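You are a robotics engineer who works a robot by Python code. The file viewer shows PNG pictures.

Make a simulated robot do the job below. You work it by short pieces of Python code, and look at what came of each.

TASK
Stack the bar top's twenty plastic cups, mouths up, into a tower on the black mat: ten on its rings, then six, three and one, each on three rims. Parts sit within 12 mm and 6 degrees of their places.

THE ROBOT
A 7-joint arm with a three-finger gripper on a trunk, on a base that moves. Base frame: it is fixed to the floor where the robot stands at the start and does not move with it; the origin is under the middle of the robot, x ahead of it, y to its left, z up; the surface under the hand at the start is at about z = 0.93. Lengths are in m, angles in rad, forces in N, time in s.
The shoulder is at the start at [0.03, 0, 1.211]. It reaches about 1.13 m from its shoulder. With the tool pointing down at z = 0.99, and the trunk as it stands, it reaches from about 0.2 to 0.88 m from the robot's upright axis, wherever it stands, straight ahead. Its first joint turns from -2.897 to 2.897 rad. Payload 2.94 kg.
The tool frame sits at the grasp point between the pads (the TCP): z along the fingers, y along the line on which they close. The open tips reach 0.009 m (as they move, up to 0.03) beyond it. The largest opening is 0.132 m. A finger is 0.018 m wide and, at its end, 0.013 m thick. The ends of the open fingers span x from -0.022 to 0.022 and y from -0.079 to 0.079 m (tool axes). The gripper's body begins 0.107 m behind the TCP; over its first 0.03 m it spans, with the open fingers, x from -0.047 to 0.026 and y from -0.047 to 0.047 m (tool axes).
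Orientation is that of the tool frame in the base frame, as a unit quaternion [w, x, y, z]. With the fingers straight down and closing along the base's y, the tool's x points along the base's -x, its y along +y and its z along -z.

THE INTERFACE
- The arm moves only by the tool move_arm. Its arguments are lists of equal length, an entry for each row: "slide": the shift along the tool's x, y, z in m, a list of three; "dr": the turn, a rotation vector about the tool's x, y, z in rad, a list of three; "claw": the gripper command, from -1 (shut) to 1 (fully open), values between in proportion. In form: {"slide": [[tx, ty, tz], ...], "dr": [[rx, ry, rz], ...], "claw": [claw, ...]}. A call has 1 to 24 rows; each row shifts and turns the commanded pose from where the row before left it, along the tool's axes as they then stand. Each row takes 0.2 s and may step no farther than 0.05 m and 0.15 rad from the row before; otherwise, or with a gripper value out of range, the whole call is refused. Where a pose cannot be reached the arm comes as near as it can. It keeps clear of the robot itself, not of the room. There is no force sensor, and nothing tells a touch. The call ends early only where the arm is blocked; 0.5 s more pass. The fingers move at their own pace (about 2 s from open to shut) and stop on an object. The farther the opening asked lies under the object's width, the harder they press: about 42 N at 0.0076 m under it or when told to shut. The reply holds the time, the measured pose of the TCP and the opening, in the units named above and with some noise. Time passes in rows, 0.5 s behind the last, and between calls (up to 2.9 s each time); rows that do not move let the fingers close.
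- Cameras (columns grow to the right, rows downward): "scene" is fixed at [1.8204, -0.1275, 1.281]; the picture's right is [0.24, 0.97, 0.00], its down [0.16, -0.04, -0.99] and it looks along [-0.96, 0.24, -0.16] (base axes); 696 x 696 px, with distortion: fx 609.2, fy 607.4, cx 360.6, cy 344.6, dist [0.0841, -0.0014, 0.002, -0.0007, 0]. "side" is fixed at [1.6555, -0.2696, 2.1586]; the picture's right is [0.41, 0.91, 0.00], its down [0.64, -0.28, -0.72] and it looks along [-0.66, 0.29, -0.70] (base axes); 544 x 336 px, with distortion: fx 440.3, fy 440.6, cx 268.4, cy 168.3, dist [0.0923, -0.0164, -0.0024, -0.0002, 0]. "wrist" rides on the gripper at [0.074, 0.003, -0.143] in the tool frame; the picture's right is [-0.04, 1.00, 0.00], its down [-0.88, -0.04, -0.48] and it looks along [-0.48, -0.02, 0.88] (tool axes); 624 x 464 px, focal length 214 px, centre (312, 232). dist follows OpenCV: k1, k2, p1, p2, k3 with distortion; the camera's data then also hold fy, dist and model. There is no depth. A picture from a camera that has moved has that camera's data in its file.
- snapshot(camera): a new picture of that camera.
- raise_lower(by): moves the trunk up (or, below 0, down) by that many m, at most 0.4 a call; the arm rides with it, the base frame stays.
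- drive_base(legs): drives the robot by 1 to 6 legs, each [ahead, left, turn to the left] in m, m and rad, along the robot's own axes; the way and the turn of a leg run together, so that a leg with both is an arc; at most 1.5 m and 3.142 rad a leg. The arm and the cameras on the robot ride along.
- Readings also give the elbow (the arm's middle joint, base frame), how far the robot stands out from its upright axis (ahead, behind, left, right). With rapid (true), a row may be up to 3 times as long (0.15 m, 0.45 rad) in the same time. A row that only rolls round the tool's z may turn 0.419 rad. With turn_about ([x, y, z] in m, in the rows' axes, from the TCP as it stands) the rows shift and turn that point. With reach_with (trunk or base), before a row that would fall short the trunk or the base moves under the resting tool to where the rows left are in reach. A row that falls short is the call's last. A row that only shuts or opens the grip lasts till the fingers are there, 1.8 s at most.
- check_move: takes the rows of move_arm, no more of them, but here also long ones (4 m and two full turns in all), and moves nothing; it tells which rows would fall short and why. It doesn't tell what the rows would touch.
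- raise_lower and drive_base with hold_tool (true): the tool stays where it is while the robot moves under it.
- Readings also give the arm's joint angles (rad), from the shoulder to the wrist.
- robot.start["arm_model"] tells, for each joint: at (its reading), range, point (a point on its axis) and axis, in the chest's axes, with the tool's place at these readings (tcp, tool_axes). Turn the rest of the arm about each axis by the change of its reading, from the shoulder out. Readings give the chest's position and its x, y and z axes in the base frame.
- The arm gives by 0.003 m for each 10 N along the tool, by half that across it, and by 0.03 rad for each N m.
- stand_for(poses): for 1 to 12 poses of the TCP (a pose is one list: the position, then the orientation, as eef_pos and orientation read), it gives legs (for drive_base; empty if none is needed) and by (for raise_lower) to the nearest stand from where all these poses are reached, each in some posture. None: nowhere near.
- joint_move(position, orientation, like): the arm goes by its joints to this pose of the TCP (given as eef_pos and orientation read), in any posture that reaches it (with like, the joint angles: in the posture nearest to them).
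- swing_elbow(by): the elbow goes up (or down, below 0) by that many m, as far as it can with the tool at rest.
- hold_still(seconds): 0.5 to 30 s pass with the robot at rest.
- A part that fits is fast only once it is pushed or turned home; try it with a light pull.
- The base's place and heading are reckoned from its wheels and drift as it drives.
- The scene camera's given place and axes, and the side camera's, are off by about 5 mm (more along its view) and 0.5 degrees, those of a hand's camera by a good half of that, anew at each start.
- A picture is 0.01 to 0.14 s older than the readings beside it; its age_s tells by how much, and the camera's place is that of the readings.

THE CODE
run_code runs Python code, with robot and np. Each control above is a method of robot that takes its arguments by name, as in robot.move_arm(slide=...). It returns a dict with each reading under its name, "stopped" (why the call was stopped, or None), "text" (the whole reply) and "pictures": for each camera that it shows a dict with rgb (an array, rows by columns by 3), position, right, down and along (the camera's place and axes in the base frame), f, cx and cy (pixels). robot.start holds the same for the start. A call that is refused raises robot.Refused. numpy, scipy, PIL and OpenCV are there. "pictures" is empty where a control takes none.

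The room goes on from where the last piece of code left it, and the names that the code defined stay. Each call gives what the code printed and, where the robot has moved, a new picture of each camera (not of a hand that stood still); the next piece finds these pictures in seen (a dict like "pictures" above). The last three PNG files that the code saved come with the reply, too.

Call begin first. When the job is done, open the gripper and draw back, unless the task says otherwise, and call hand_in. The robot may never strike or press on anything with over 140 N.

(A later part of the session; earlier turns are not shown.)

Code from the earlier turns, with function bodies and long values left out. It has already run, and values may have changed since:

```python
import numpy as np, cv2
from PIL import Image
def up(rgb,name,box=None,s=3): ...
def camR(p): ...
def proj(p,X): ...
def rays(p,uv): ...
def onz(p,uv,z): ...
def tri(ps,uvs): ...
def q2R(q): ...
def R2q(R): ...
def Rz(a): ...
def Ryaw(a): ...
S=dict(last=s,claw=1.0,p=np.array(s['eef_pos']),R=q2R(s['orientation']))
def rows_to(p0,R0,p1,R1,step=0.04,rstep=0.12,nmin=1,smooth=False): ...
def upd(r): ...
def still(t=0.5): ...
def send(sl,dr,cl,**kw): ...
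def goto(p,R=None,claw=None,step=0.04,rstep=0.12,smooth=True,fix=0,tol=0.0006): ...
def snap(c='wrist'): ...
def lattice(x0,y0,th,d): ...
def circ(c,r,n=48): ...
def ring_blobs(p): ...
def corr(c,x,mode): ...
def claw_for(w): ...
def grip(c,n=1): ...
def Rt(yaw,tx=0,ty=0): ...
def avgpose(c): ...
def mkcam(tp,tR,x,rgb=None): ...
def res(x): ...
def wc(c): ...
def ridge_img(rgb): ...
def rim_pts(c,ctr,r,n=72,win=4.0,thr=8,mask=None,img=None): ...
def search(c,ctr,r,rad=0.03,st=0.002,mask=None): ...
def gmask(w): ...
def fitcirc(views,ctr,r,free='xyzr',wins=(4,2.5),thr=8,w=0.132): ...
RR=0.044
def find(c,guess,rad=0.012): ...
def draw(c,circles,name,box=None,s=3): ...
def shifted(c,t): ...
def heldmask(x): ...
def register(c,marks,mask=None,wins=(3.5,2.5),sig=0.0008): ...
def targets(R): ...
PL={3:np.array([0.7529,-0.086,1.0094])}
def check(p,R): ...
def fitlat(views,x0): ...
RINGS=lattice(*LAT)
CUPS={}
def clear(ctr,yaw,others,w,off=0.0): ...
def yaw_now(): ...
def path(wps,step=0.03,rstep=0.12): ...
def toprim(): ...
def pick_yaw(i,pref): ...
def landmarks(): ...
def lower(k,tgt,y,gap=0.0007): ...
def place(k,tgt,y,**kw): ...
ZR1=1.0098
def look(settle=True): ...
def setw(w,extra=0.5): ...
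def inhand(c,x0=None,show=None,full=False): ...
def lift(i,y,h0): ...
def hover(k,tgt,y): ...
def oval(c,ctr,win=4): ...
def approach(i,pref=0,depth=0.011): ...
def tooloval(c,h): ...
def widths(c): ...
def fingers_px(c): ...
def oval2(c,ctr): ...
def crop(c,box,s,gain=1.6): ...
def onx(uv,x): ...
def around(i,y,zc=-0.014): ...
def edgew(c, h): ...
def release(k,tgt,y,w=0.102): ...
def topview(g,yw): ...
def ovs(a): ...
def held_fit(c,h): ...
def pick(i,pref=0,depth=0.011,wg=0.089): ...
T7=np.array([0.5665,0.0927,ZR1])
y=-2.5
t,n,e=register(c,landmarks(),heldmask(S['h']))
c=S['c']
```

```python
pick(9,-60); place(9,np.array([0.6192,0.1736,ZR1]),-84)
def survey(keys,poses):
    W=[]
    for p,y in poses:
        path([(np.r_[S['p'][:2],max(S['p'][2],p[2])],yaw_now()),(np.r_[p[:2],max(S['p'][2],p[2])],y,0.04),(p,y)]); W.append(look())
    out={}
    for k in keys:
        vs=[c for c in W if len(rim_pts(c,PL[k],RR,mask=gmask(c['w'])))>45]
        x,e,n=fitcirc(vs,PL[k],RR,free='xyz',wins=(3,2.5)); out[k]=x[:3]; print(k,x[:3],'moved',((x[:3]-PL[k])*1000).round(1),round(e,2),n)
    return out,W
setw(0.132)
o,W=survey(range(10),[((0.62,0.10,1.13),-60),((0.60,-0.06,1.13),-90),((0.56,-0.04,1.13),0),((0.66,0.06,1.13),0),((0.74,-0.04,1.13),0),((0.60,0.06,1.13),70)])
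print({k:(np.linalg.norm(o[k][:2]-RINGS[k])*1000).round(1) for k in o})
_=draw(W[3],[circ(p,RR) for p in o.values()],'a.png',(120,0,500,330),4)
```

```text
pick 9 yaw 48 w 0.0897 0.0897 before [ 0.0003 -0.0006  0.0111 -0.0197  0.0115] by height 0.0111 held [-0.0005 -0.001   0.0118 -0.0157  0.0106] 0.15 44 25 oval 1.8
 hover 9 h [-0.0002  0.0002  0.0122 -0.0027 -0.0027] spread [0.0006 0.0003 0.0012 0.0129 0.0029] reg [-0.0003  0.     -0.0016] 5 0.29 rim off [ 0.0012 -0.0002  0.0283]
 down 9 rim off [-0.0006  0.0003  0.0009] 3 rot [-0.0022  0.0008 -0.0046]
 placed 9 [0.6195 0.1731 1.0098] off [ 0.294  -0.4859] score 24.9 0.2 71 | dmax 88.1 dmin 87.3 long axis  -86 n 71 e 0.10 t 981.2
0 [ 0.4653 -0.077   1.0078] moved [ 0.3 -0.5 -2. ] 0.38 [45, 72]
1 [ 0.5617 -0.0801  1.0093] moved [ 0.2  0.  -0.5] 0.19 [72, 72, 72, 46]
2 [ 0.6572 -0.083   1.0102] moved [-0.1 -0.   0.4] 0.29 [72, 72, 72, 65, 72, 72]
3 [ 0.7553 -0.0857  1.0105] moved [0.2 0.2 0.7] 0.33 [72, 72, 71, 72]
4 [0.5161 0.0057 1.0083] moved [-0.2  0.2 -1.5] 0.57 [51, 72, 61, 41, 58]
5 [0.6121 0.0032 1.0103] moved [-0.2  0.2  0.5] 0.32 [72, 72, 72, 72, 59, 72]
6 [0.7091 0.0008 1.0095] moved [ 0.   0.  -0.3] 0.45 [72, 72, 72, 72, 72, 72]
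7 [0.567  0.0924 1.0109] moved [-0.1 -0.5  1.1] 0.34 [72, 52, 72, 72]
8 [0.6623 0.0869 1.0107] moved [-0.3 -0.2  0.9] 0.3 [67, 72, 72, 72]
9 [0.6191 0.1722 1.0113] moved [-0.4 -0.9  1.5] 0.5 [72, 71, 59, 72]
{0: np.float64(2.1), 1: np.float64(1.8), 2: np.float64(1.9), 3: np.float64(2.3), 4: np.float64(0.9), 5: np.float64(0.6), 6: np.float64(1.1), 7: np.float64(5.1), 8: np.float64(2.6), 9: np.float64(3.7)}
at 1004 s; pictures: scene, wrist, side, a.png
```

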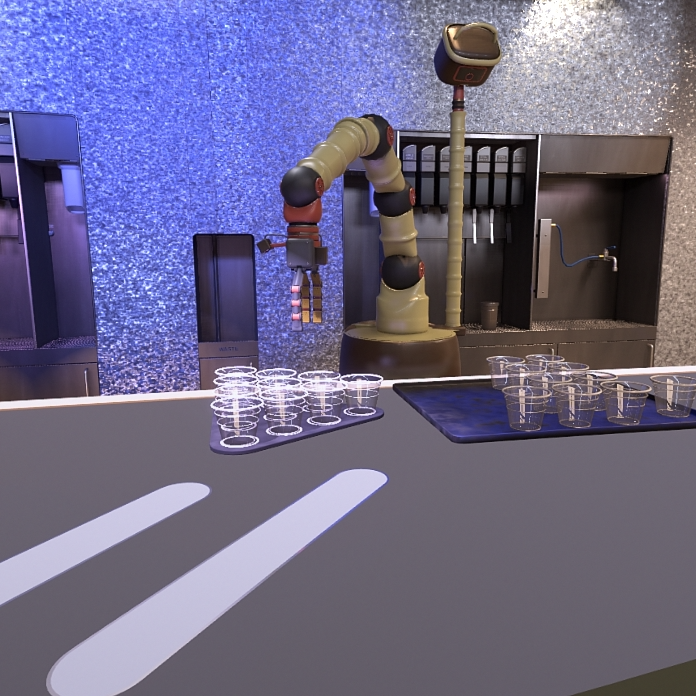

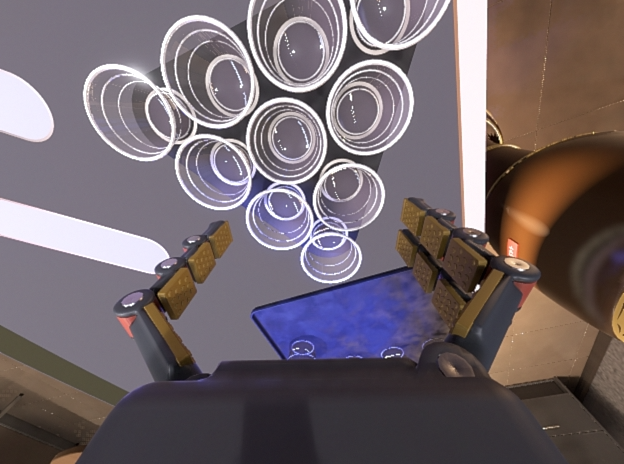

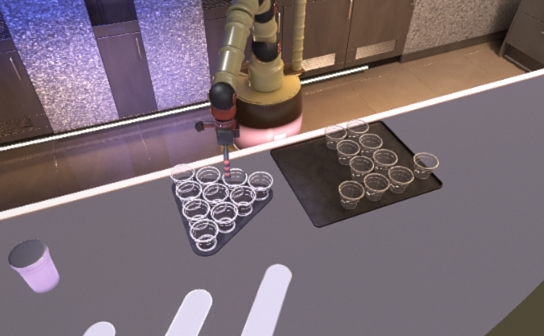

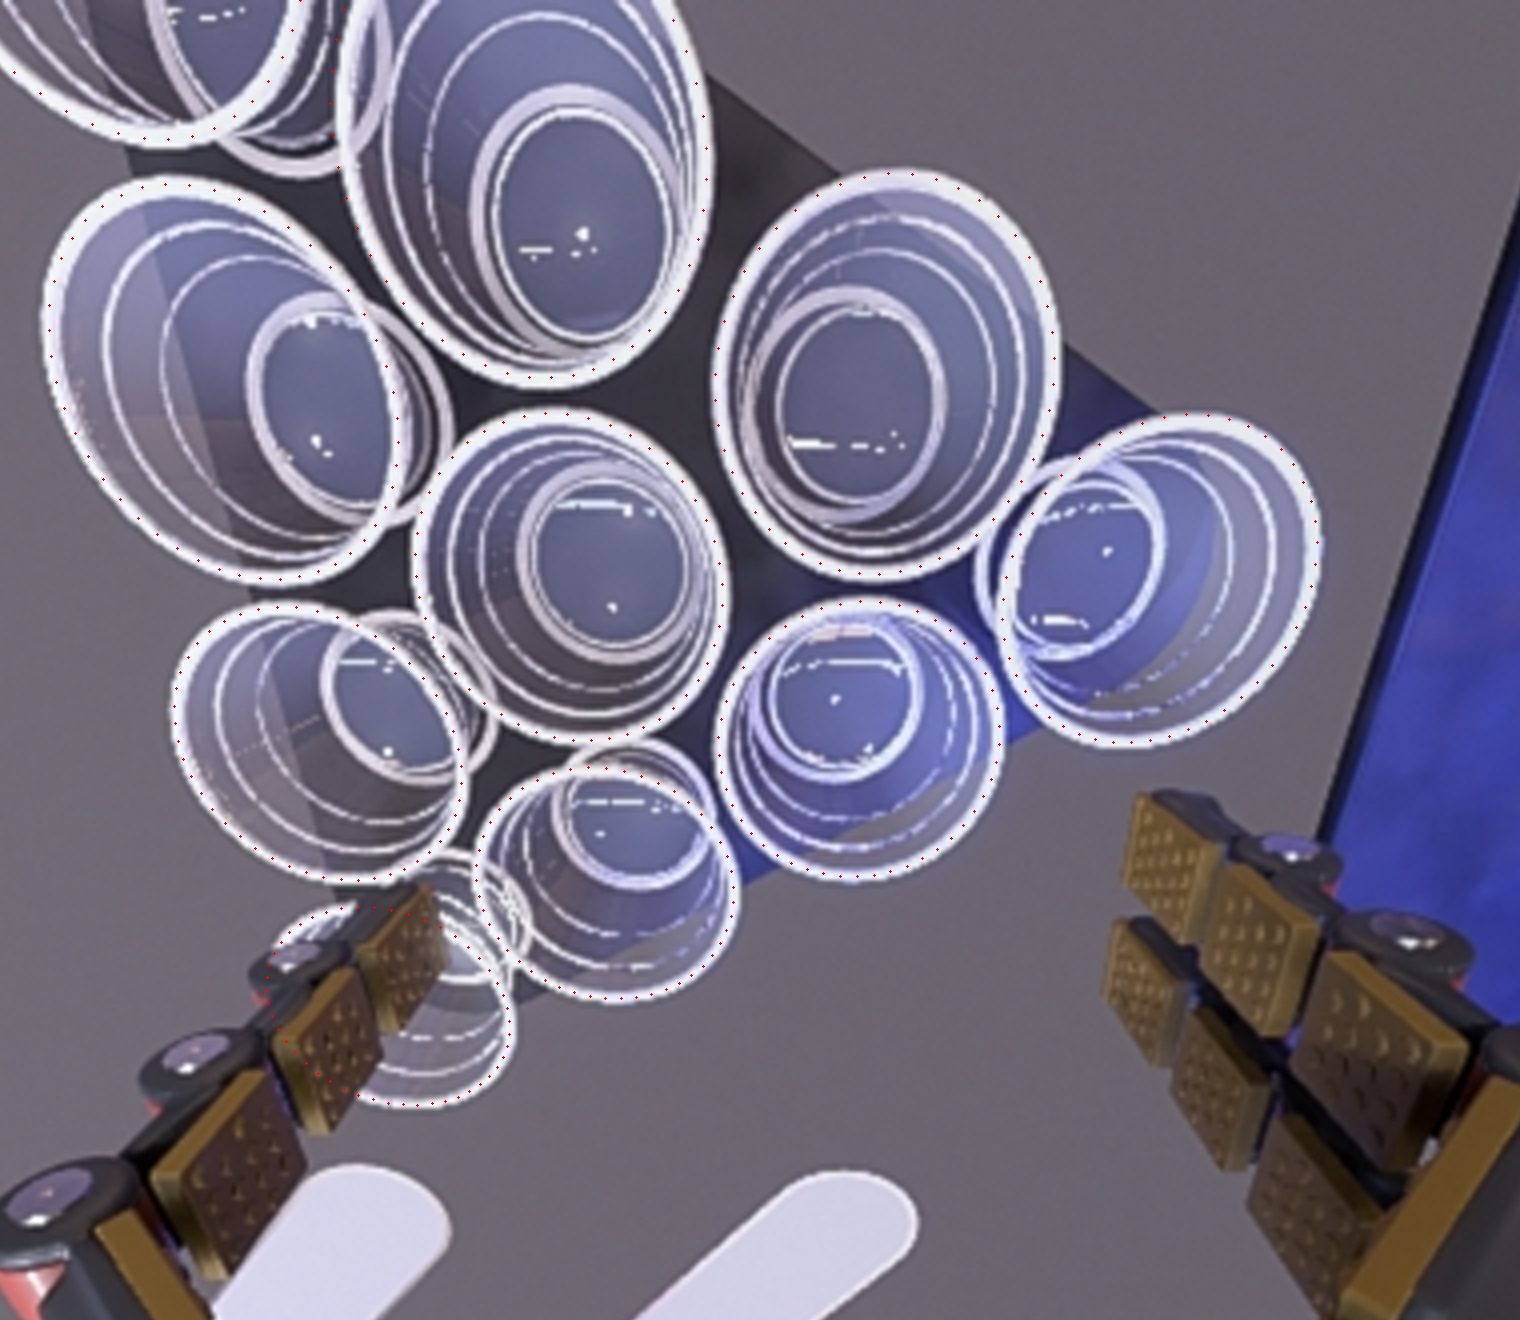

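```python
for k in range(10): PL[k]=np.r_[(PL[k][:2]+o[k][:2])/2,1.010]
SUP={10:(0,1,4),11:(1,2,5),12:(2,3,6),13:(4,5,7),14:(5,6,8),15:(7,8,9),16:(10,11,13),17:(11,12,14),18:(13,14,15),19:(16,17,18)}
HC=0.072
def tg(k): return np.mean([PL[j] for j in SUP[k]],0)+[0,0,HC]
T2={k:tg(k) for k in range(10,16)}
for a,b in [(10,11),(11,12),(10,13),(11,13),(11,14),(12,14),(13,14),(13,15),(14,15)]: print(a,b,round(np.linalg.norm(T2[a]-T2[b])*1000,1),end='; ')
print()
pick(13,0)
hover(12,T2[12],0); lower(12,T2[12],0,gap=0.0015)
fa=snap('scene')
release(12,T2[12],0)
fb=snap('scene')
for k in (S['ca'],S['cb']): print(inhand(k,x0=S['h']))
u=proj(fa,T2[12])[0].astype(int)
Image.fromarray(np.hstack([draw(k,[],None,(u[0]-50,u[1]-25,u[0]+50,u[1]+90),8) for k in (fa,fb)])).save('a.png')
Image.fromarray(np.hstack([draw(k,[],None,(225,130,405,310),5) for k in (S['ca'],S['cb'])])).save('b.png')
```

```text
10 11 96.1; 11 12 96.9; 10 13 98.4; 11 13 98.2; 11 14 97.9; 12 14 97.8; 13 14 96.2; 13 15 98.0; 14 15 98.1; 
pick 13 yaw 52 w 0.0901 0.0893 before [ 0.0004 -0.0004  0.0119 -0.0201  0.0012] by height 0.0122 held [ 0.0005 -0.0008  0.0124 -0.0118  0.0041] 0.12 47 27 oval 1.7
 hover 12 h [ 0.0009 -0.0001  0.0115 -0.0013  0.0062] spread [0.     0.0001 0.     0.0012 0.0007] reg [-0.0008  0.0006  0.0001] 7 0.2 rim off [0.0004 0.0004 0.03  ]
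 down 12 rim off [-0.     -0.0007  0.0013] 7 rot [0.0001 0.002  0.0051]
 placed 12 [ 0.7069 -0.0568  1.082 ] off [-0.2542 -0.7604] score 24.5 0.33 72 | dmax 87.7 dmin 86.9 long axis    6 n 71 e 0.09 t 1036.1
(array([ 0.0008, -0.    ,  0.0116,  0.0003,  0.0044]), np.float64(0.15690556069605094), 52, 32)
(array([ 0.0011, -0.0001,  0.0117, -0.0004,  0.0019]), np.float64(0.1321953307379803), 69, 33)
at 1036 s; pictures: scene, wrist, side, a.png, b.png
```

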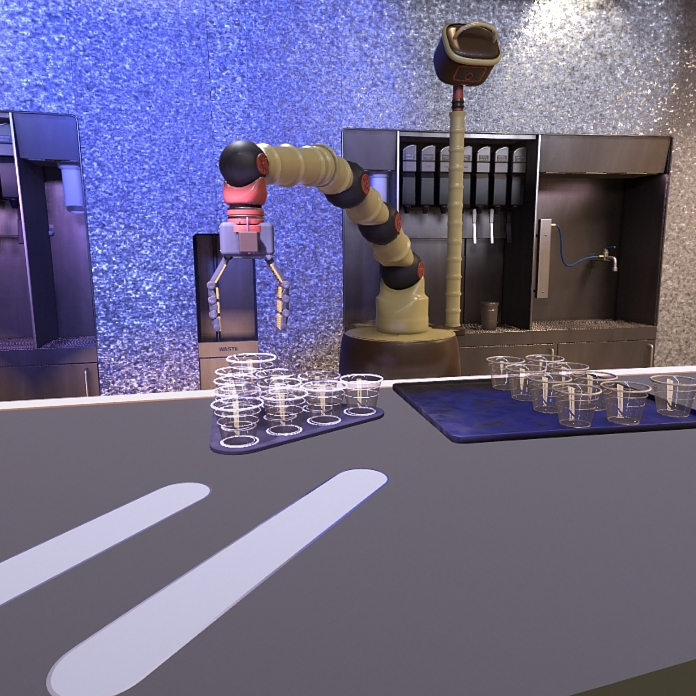

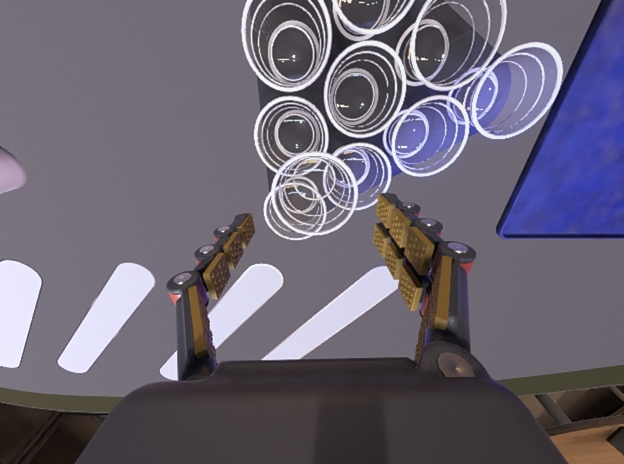

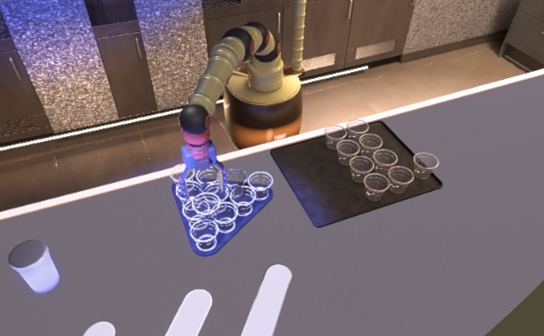

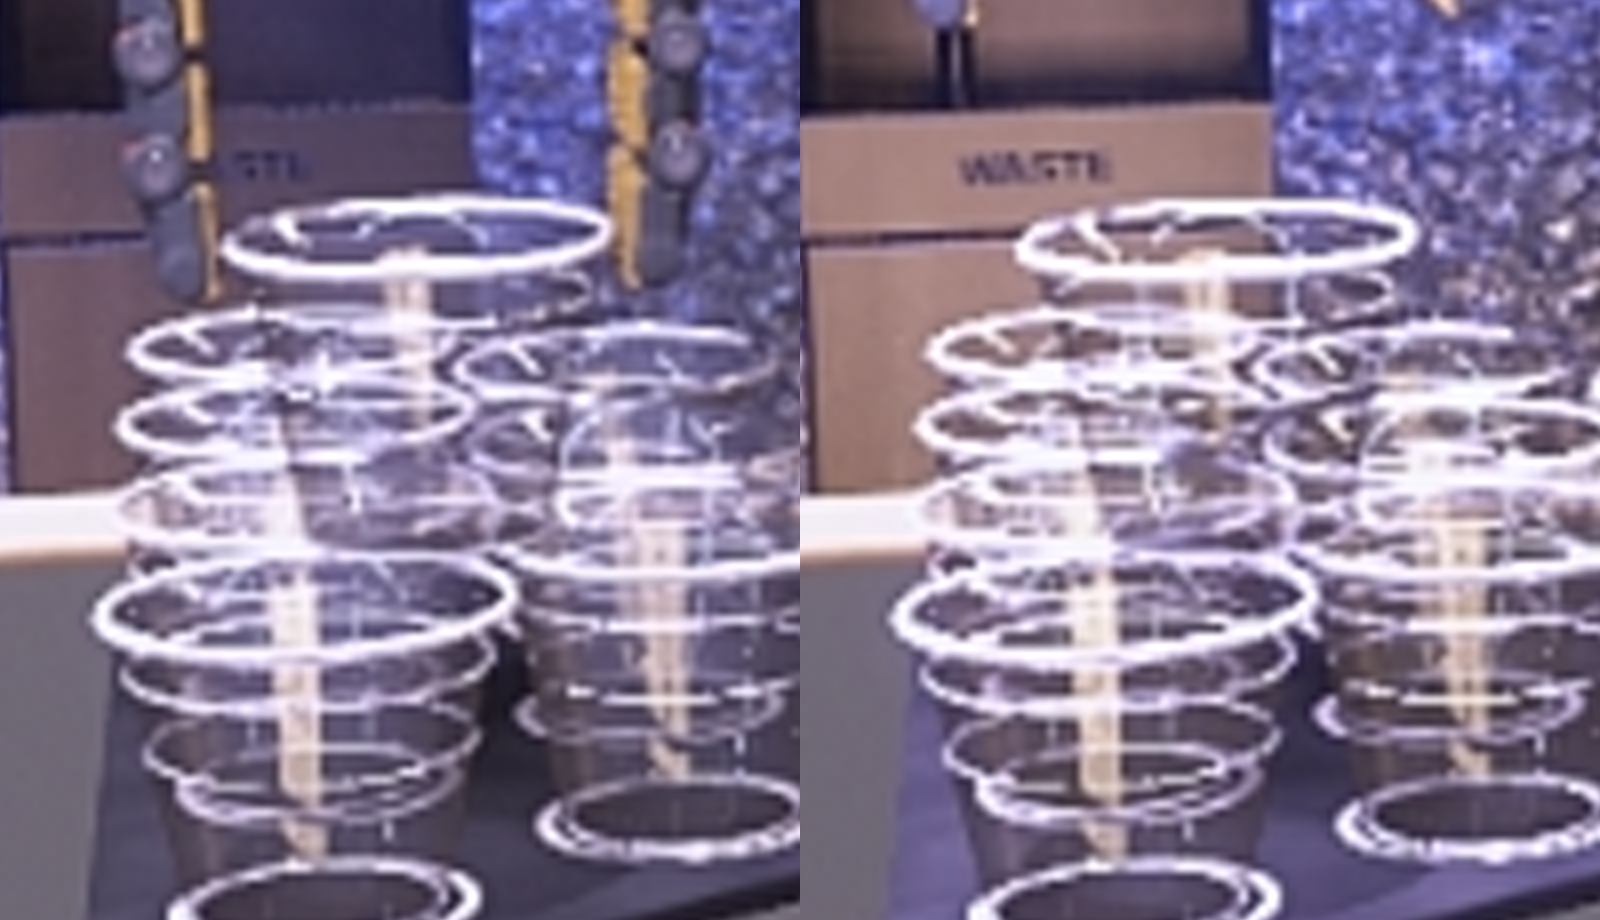

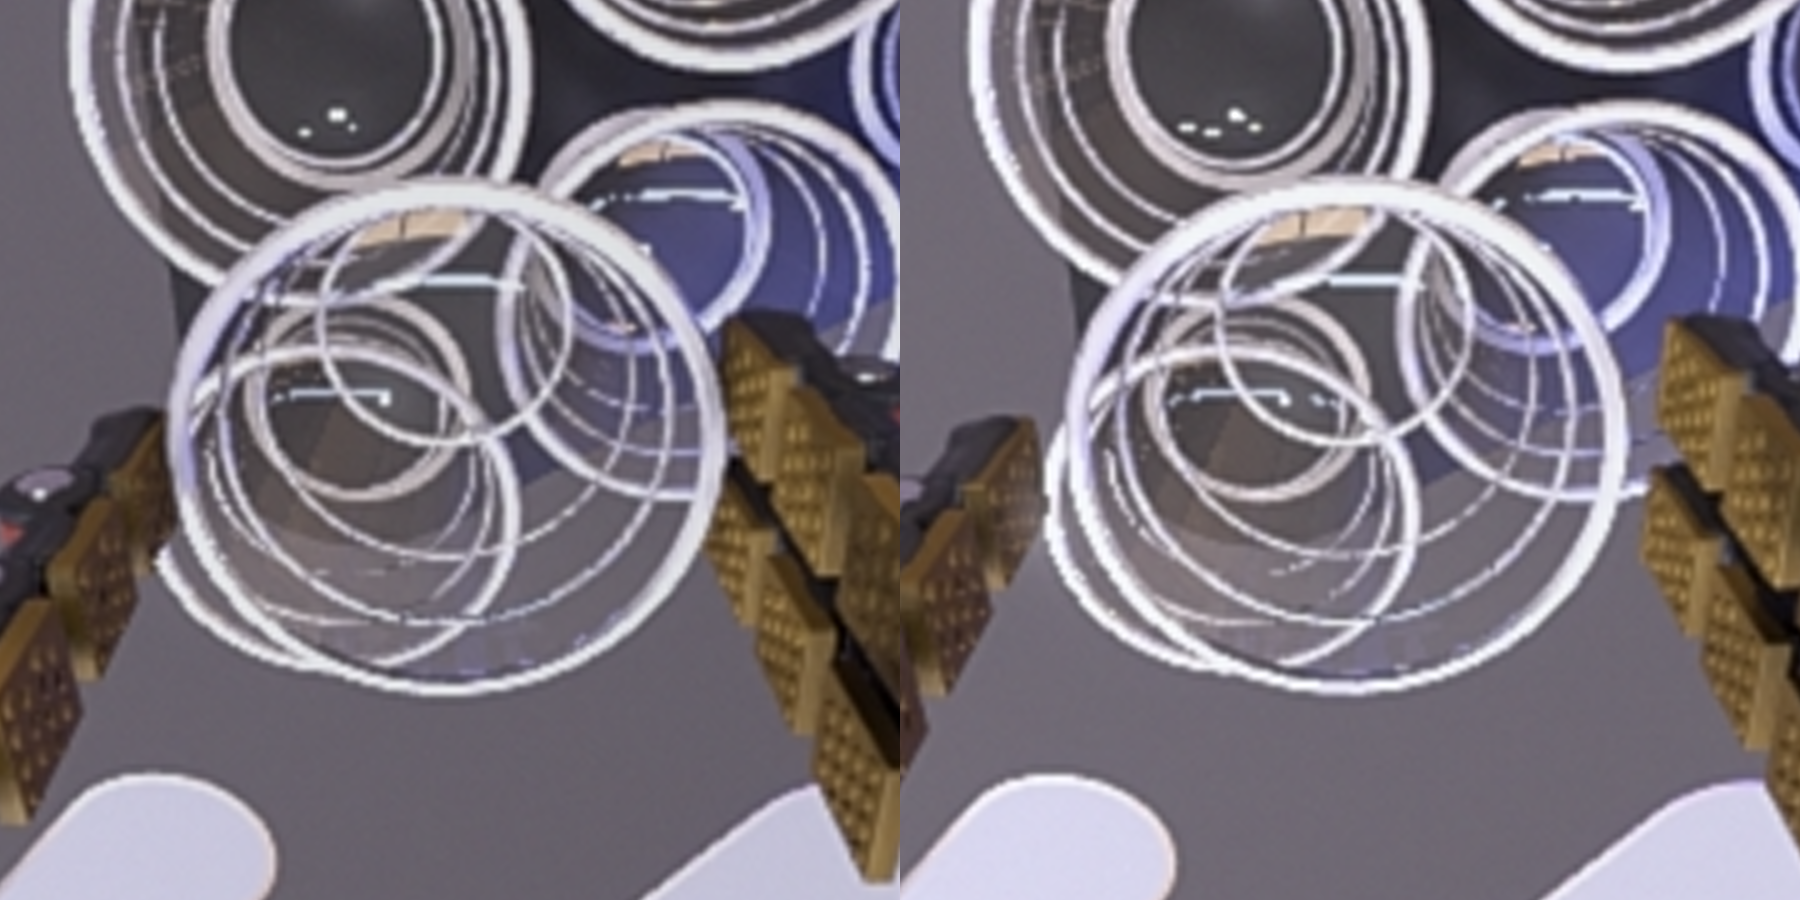

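```python
def put(k,tgt,y,gap=0.0018):
    hover(k,tgt,y); lower(k,tgt,y,gap=gap); release(k,tgt,y)
    a=inhand(S['ca'],x0=S['h'])[0]; b=inhand(S['cb'],x0=S['h'])[0]; print(' on release (mm):',((b-a)[:3]*1000).round(1),'tilt',b[3:], 'pushed up',round((S['h'][2]-a[2])*1000,1))
pick(2,0); put(11,T2[11],0)
a1=S['c']
pick(6,-60); put(14,T2[14],-84)
Image.fromarray(np.hstack([draw(k,[circ(p,RR) for p in PL.values()],None,(160,40,480,340),3) for k in (a1,S['c'])])).save('a.png')
```

```text
pick 2 yaw 48 w 0.0894 0.0894 before [-0.0002  0.0007  0.0116 -0.0052  0.0035] by height 0.0122 held [-0.0001 -0.0002  0.0122 -0.0086  0.0069] 0.16 52 30 oval 1.3
 hover 11 h [ 0.0005 -0.0001  0.0117 -0.0058  0.0057] spread [0.0002 0.0001 0.0005 0.0028 0.0021] reg [ 0.     -0.0005  0.0001] 9 0.31 rim off [-0.0003  0.0002  0.0305]
 down 11 rim off [-0.0001 -0.0006  0.003 ] 9 rot [-0.0018  0.0011 -0.0024]
 placed 11 [ 0.6097 -0.0533  1.082 ] off [-0.6503  0.0504] score 24.8 0.29 71 | dmax 88.1 dmin 86.9 long axis    8 n 71 e 0.10 t 1074.9
 on release (mm): [ 0.4 -0.1  1. ] tilt [-0.0029  0.0082] pushed up 0.1
pick 6 yaw 48 w 0.0897 0.0897 before [ 0.0002 -0.0003  0.0135 -0.0026  0.0075] by height 0.0136 held [ 0.0004 -0.0002  0.0134  0.0013  0.0092] 0.15 55 27 oval 1.2
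 hover 14 h [-0.      0.0002  0.0142  0.0001  0.0093] spread [0.001  0.0002 0.0008 0.0051 0.0057] reg [ 0.0001 -0.0002  0.0001] 9 0.2 rim off [-0.0001 -0.0011  0.0298]
 down 14 rim off [ 0.0004 -0.0005  0.0022] 9 rot [-0.0012  0.0028 -0.0026]
 placed 14 [0.6609 0.0317 1.082 ] off [-0.2816  1.3893] score 24.9 0.27 71 | dmax 87.8 dmin 87.0 long axis   72 n 70 e 0.12 t 1112.9
 on release (mm): [1.2 0.2 2.2] tilt [0.0051 0.0056] pushed up 0.1
at 1113 s; pictures: scene, wrist, side, a.png
```

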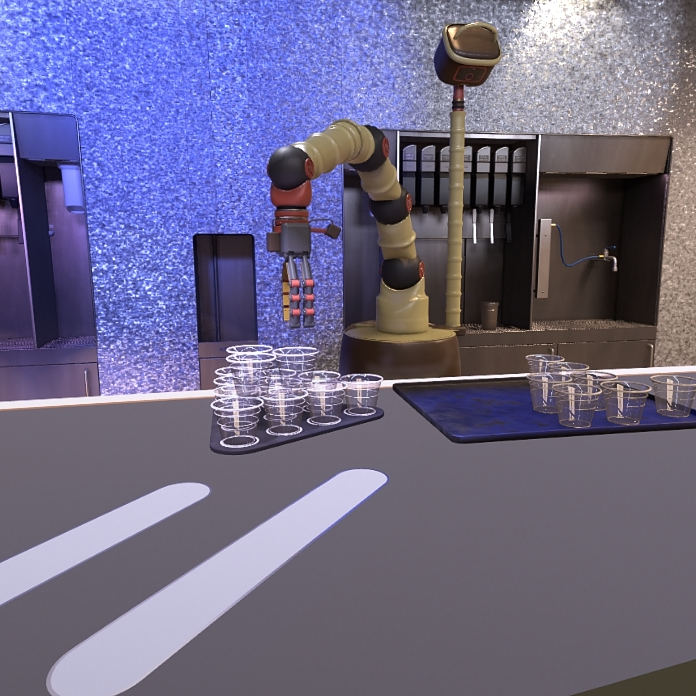

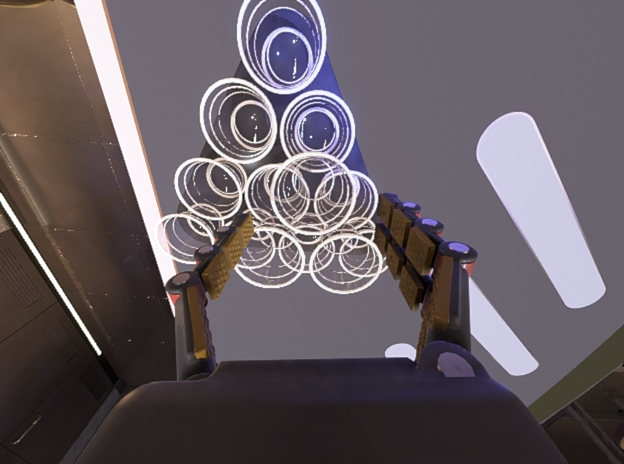

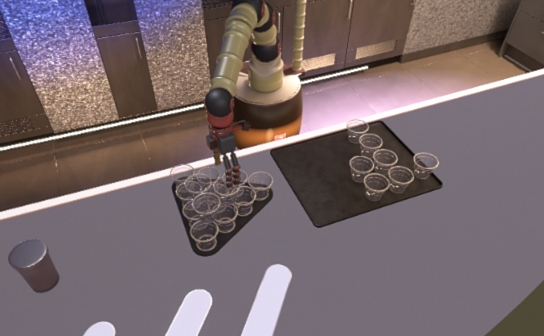

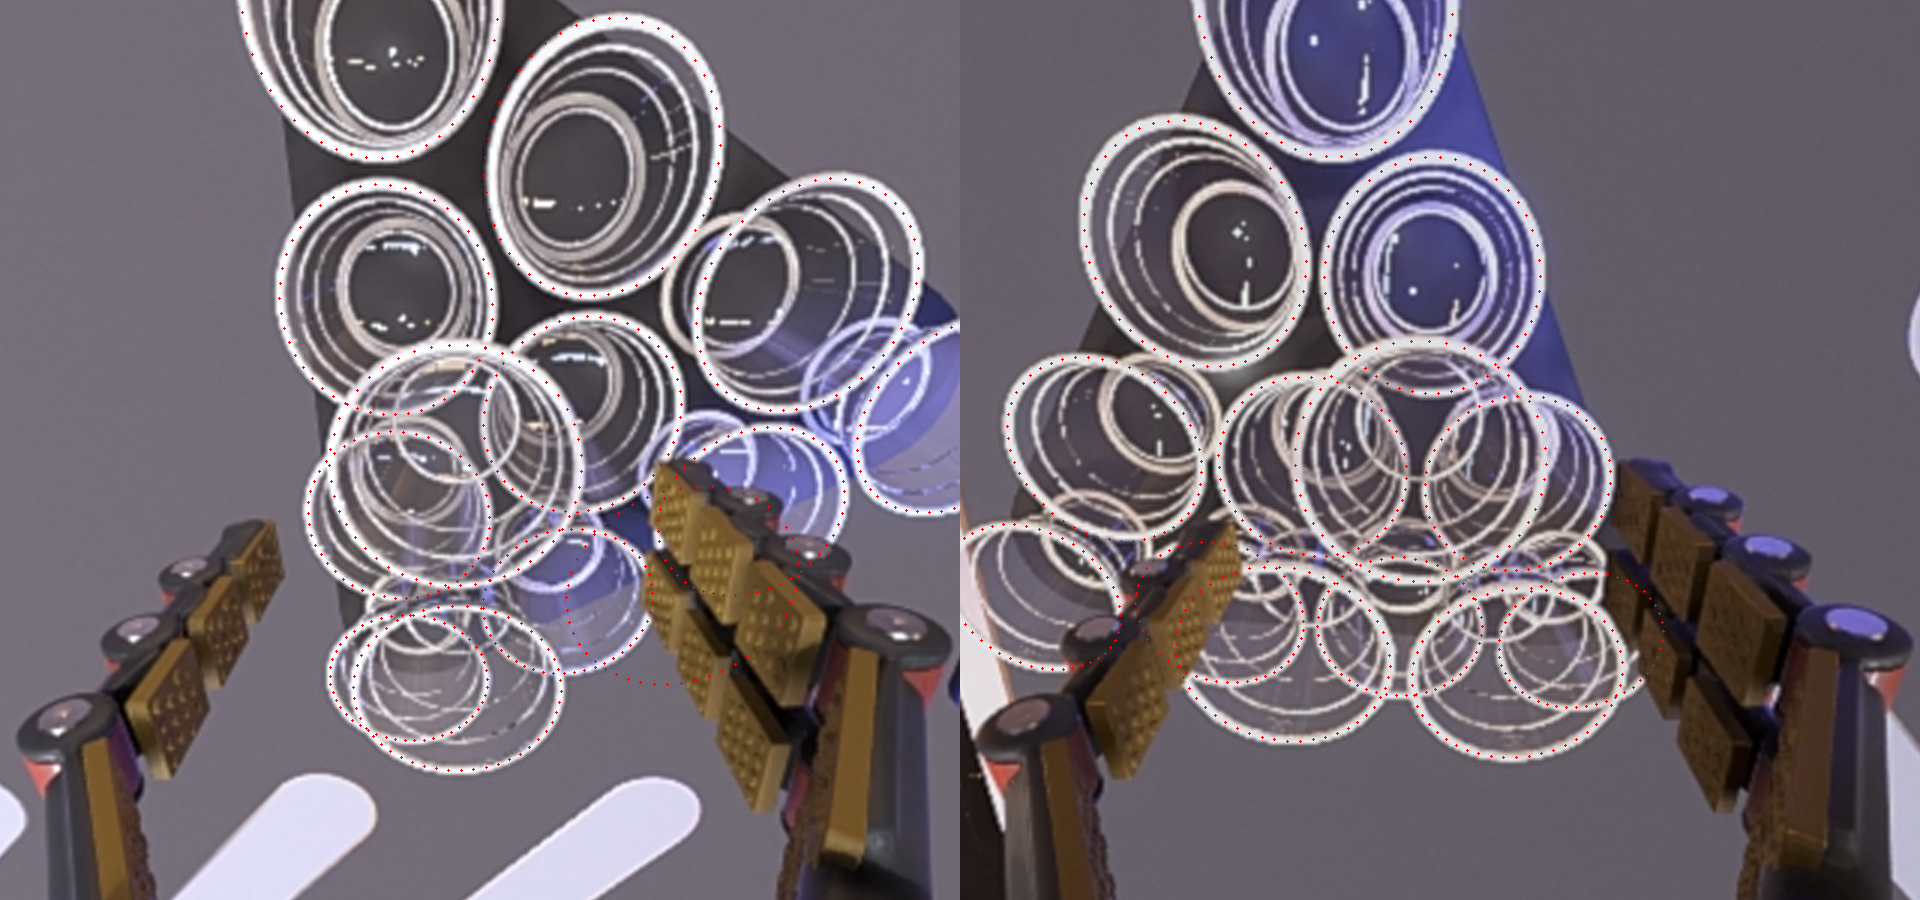

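```python
print(sorted(PL), sorted(CUPS))
c=look(); print(S['last']['text'])
c=shifted(c,register(c,landmarks())[0])
for k in (7,8,9,11,12,14): print(k,((find(c,PL[k],rad=0.006)[0]-PL[k])*1000).round(1))
```

```text
[0, 1, 2, 3, 4, 5, 6, 7, 8, 9, 11, 12, 14] [3, 7, 10, 11, 14, 15, 16]
t: 1113.4
eef_pos: [0.662, 0.0308, 1.1565]
orientation: [-0.001, 0.671, 0.742, 0.0]
grip_width: 0.1024
joint angles: [0.6, 0.562, 0.279, 1.049, 0.002, 1.25, 0.869]
elbow: [0.3223, 0.261, 1.518]
trunk travel left (down, up): [-0.275, 0.265]
robot x, y, heading: [0.0326, 0.4415, -0.003]
stands out: [0.705, 0.273, 0.272, 0.467]
chest position: [0.0393, 0.4379, 1.2095]
chest axes: [[1.0, -0.0021, -0.0051], [0.0021, 1.0, 0.0022], [0.0051, -0.0022, 1.0]]
7 [-0.2  0.1  0. ]
8 [0.1 0.1 0. ]
9 [0.2 0.  0. ]
11 [0.  0.2 0. ]
12 [0.3 0.2 0. ]
14 [-0.  0.  0.]
at 1113 s; pictures: scene, wrist, side
```

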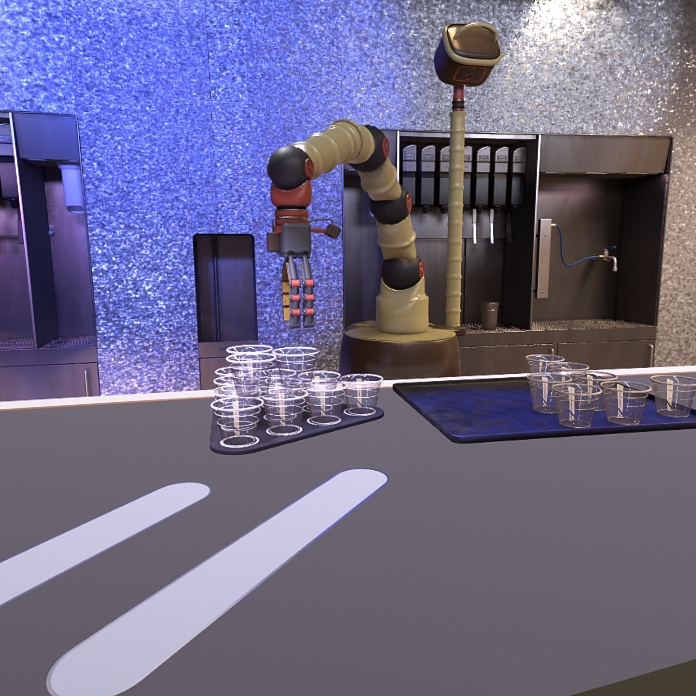

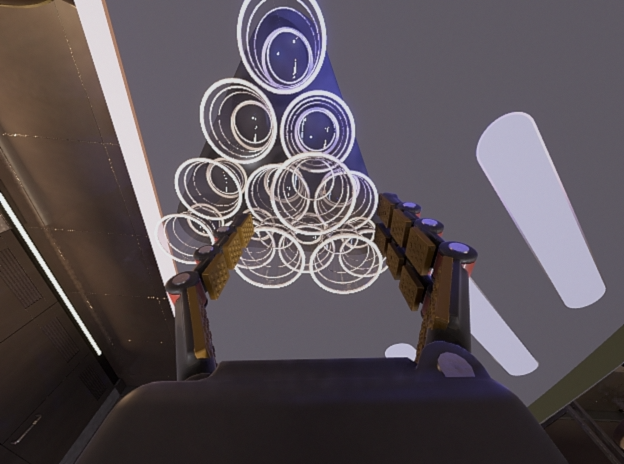

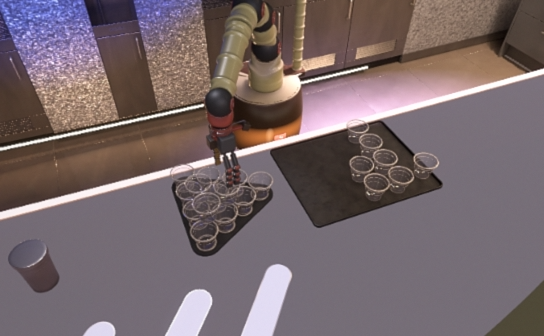

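```python
T2[13]=tg(13)+[-0.0008,0,0]; T2[10]=tg(10)+[-0.0012,0,0]
pick(3,-24); put(13,T2[13],-24,gap=0.0012)
pick(7,36); put(10,T2[10],36,gap=0.0012)
a1=S['c']
T2[15]=tg(15)+[0,0.0005,0]
print('gaps',[round(np.linalg.norm(T2[15]-PL[j])*1000,1) for j in (13,14)])
pick(10,-60); put(15,T2[15],-84,gap=0.0012)
Image.fromarray(np.hstack([draw(k,[circ(PL[j],RR) for j in PL if j>=10],None,(160,40,480,340),3) for k in (a1,S['c'])])).save('a.png')
```

```text
pick 3 yaw -24 w 0.0896 0.0896 before [ 0.0013 -0.0007  0.0114  0.0039  0.0006] by height 0.0131 held [0.0011 0.0007 0.0122 0.0058 0.0068] 0.19 48 33 oval 1.3
 hover 13 h [ 0.0002 -0.0002  0.0131 -0.0062  0.0025] spread [0.0001 0.0001 0.0009 0.0072 0.0246] reg [-0.0006  0.0001  0.0002] 11 0.32 rim off [-0.0021 -0.0012  0.031 ]
 down 13 rim off [-0.0004  0.0003  0.0012] 11 rot [-0.0008 -0.0008 -0.0016]
 placed 13 [0.5632 0.0345 1.082 ] off [-1.0548  0.6912] score 24.4 0.23 72 | dmax 88.3 dmin 87.0 long axis  -16 n 72 e 0.11 t 1150.3
 on release (mm): [ 0.8 -0.2 -0.7] tilt [-0.0012 -0.0048] pushed up -0.4
Traceback (most recent call last):
  File "code50", line 4, in <module>
    pick(7,36); put(10,T2[10],36,gap=0.0012)
    ~~~~^^^^^^
  File "code44", line 8, in pick
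    assert e<0.5 and a>30 and abs(h[2]-h0[2])<0.003,('not held',w,h0,h,e,a)
           ^^^^^^^^^^^^^^^^^^^^^^^^^^^^^^^^^^^^^^^^
AssertionError: ('not held', 0.0889, array([ 0.0002, -0.0008,  0.011 ,  0.0007,  0.0059]), array([ 0.001 ,  0.    ,  0.0179, -0.0169,  0.015 ]), np.float64(0.16935266740351196), 55)
at 1165 s; pictures: scene, wrist, side
```

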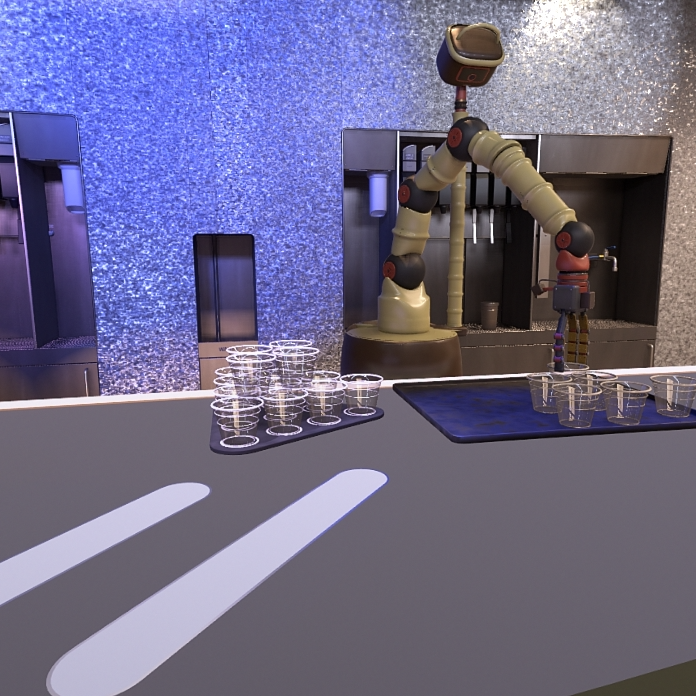

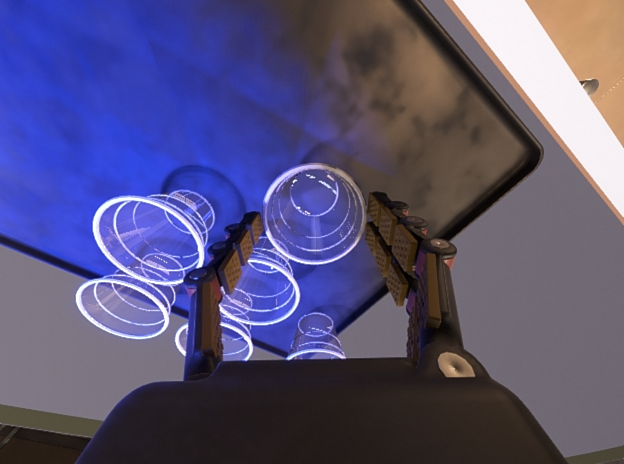

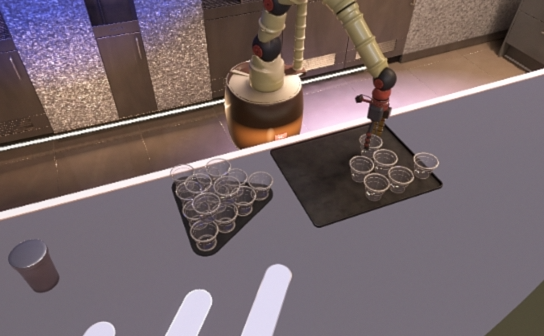

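```python
y=S['y']; setw(0.106)
path([(np.r_[S['p'][:2],CUPS[7][2]+0.075],y,0.012)])
topview(CUPS[7],y); c=look(); a=oval2(c,CUPS[7]); print(y,ovs(a),a[:2],CUPS[7])
_=draw(c,[],'a.png',(220,50,420,250),5)
```

```text
36.0 d 85.6 diff 4.6 axis 37 [0.5909 0.6715] [0.5915 0.6702 1.0058]
at 1171 s; pictures: scene, wrist, side, a.png
```

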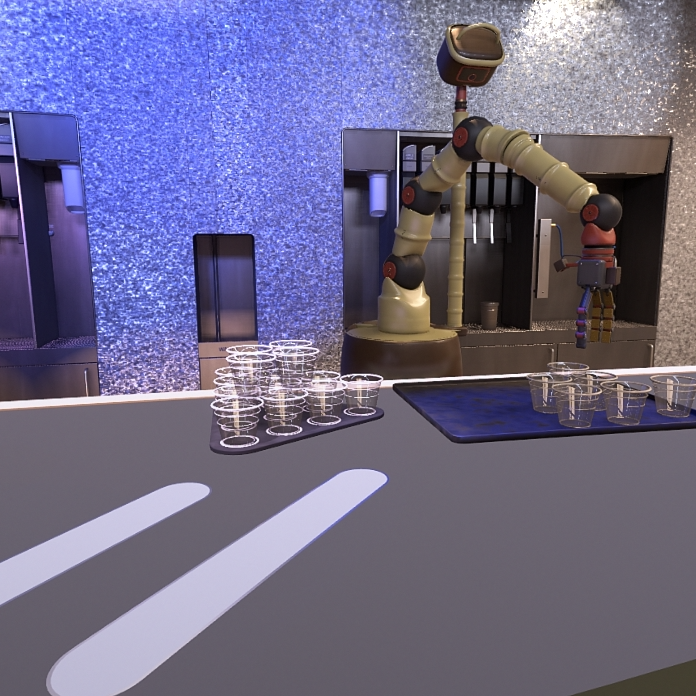

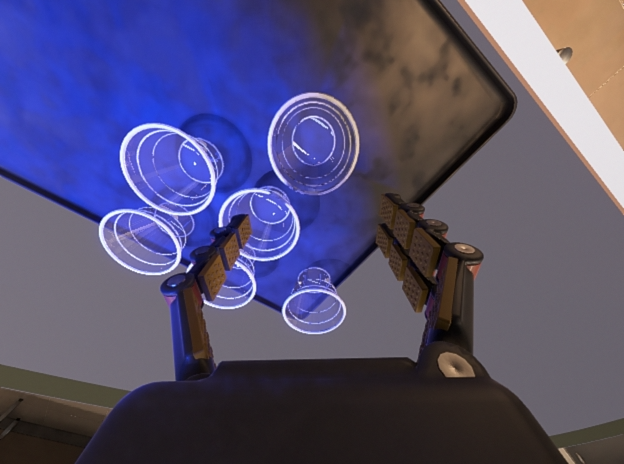

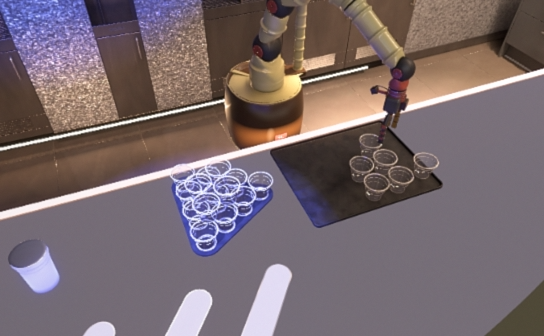

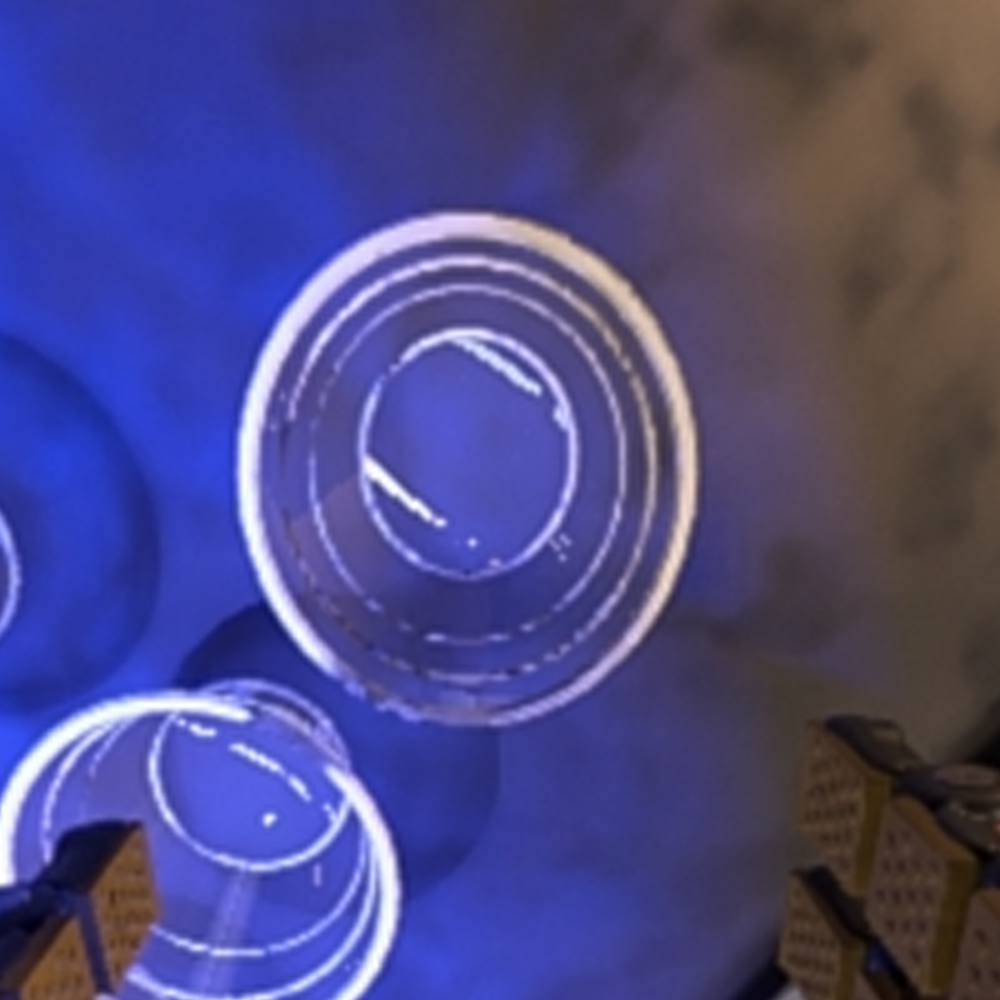

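```python
def softpick(i,y,w):
    h0=around(i,y); setw(w); c=look(); h=inhand(c,x0=h0)[0]; print('closed',S['w'],h,edgew(S['c0'],h0),edgew(c,h)); seq=[S['c0'],c]
    for k in range(6):
        path([(S['p']+[0,0,0.006],y,0.003)]); c=look(); best=held_fit(c,h); h=best[0]; seq.append(c)
        print(S['w'],'rim z %.4f'%(S['p'][2]-h[2]),best,edgew(c,h))
        if S['p'][2]-h[2]>CUPS[i][2]+0.004: break
    still(2); c=look(); print('after 2 s',held_fit(c,h)); S['h']=h; S['y']=y
    Image.fromarray(np.hstack([draw(k,[],None,(235,150,395,310),4) for k in (seq[0],seq[1],c)])).save('a.png')
print(clear(CUPS[7],37,[c for j,c in CUPS.items() if j!=7],0.106))
softpick(7,37,0.086)
```

```text
0.026603745009048663
closed 0.0867 [-0.0006  0.0001 -0.0145  0.0035  0.0082] (np.float64(87.5), np.float64(83.0)) (np.float64(87.6), np.float64(83.8))
0.0867 rim z 1.0118 (array([-0.0006,  0.0001, -0.0144, -0.0035,  0.0087]), np.float64(0.12065418360880653), 45, 29) (np.float64(87.6), np.float64(84.0))
after 2 s (array([-0.0006,  0.    , -0.0144, -0.004 ,  0.0091]), np.float64(0.12888978239436466), 46, 29)
at 1184 s; pictures: scene, wrist, side, a.png
```

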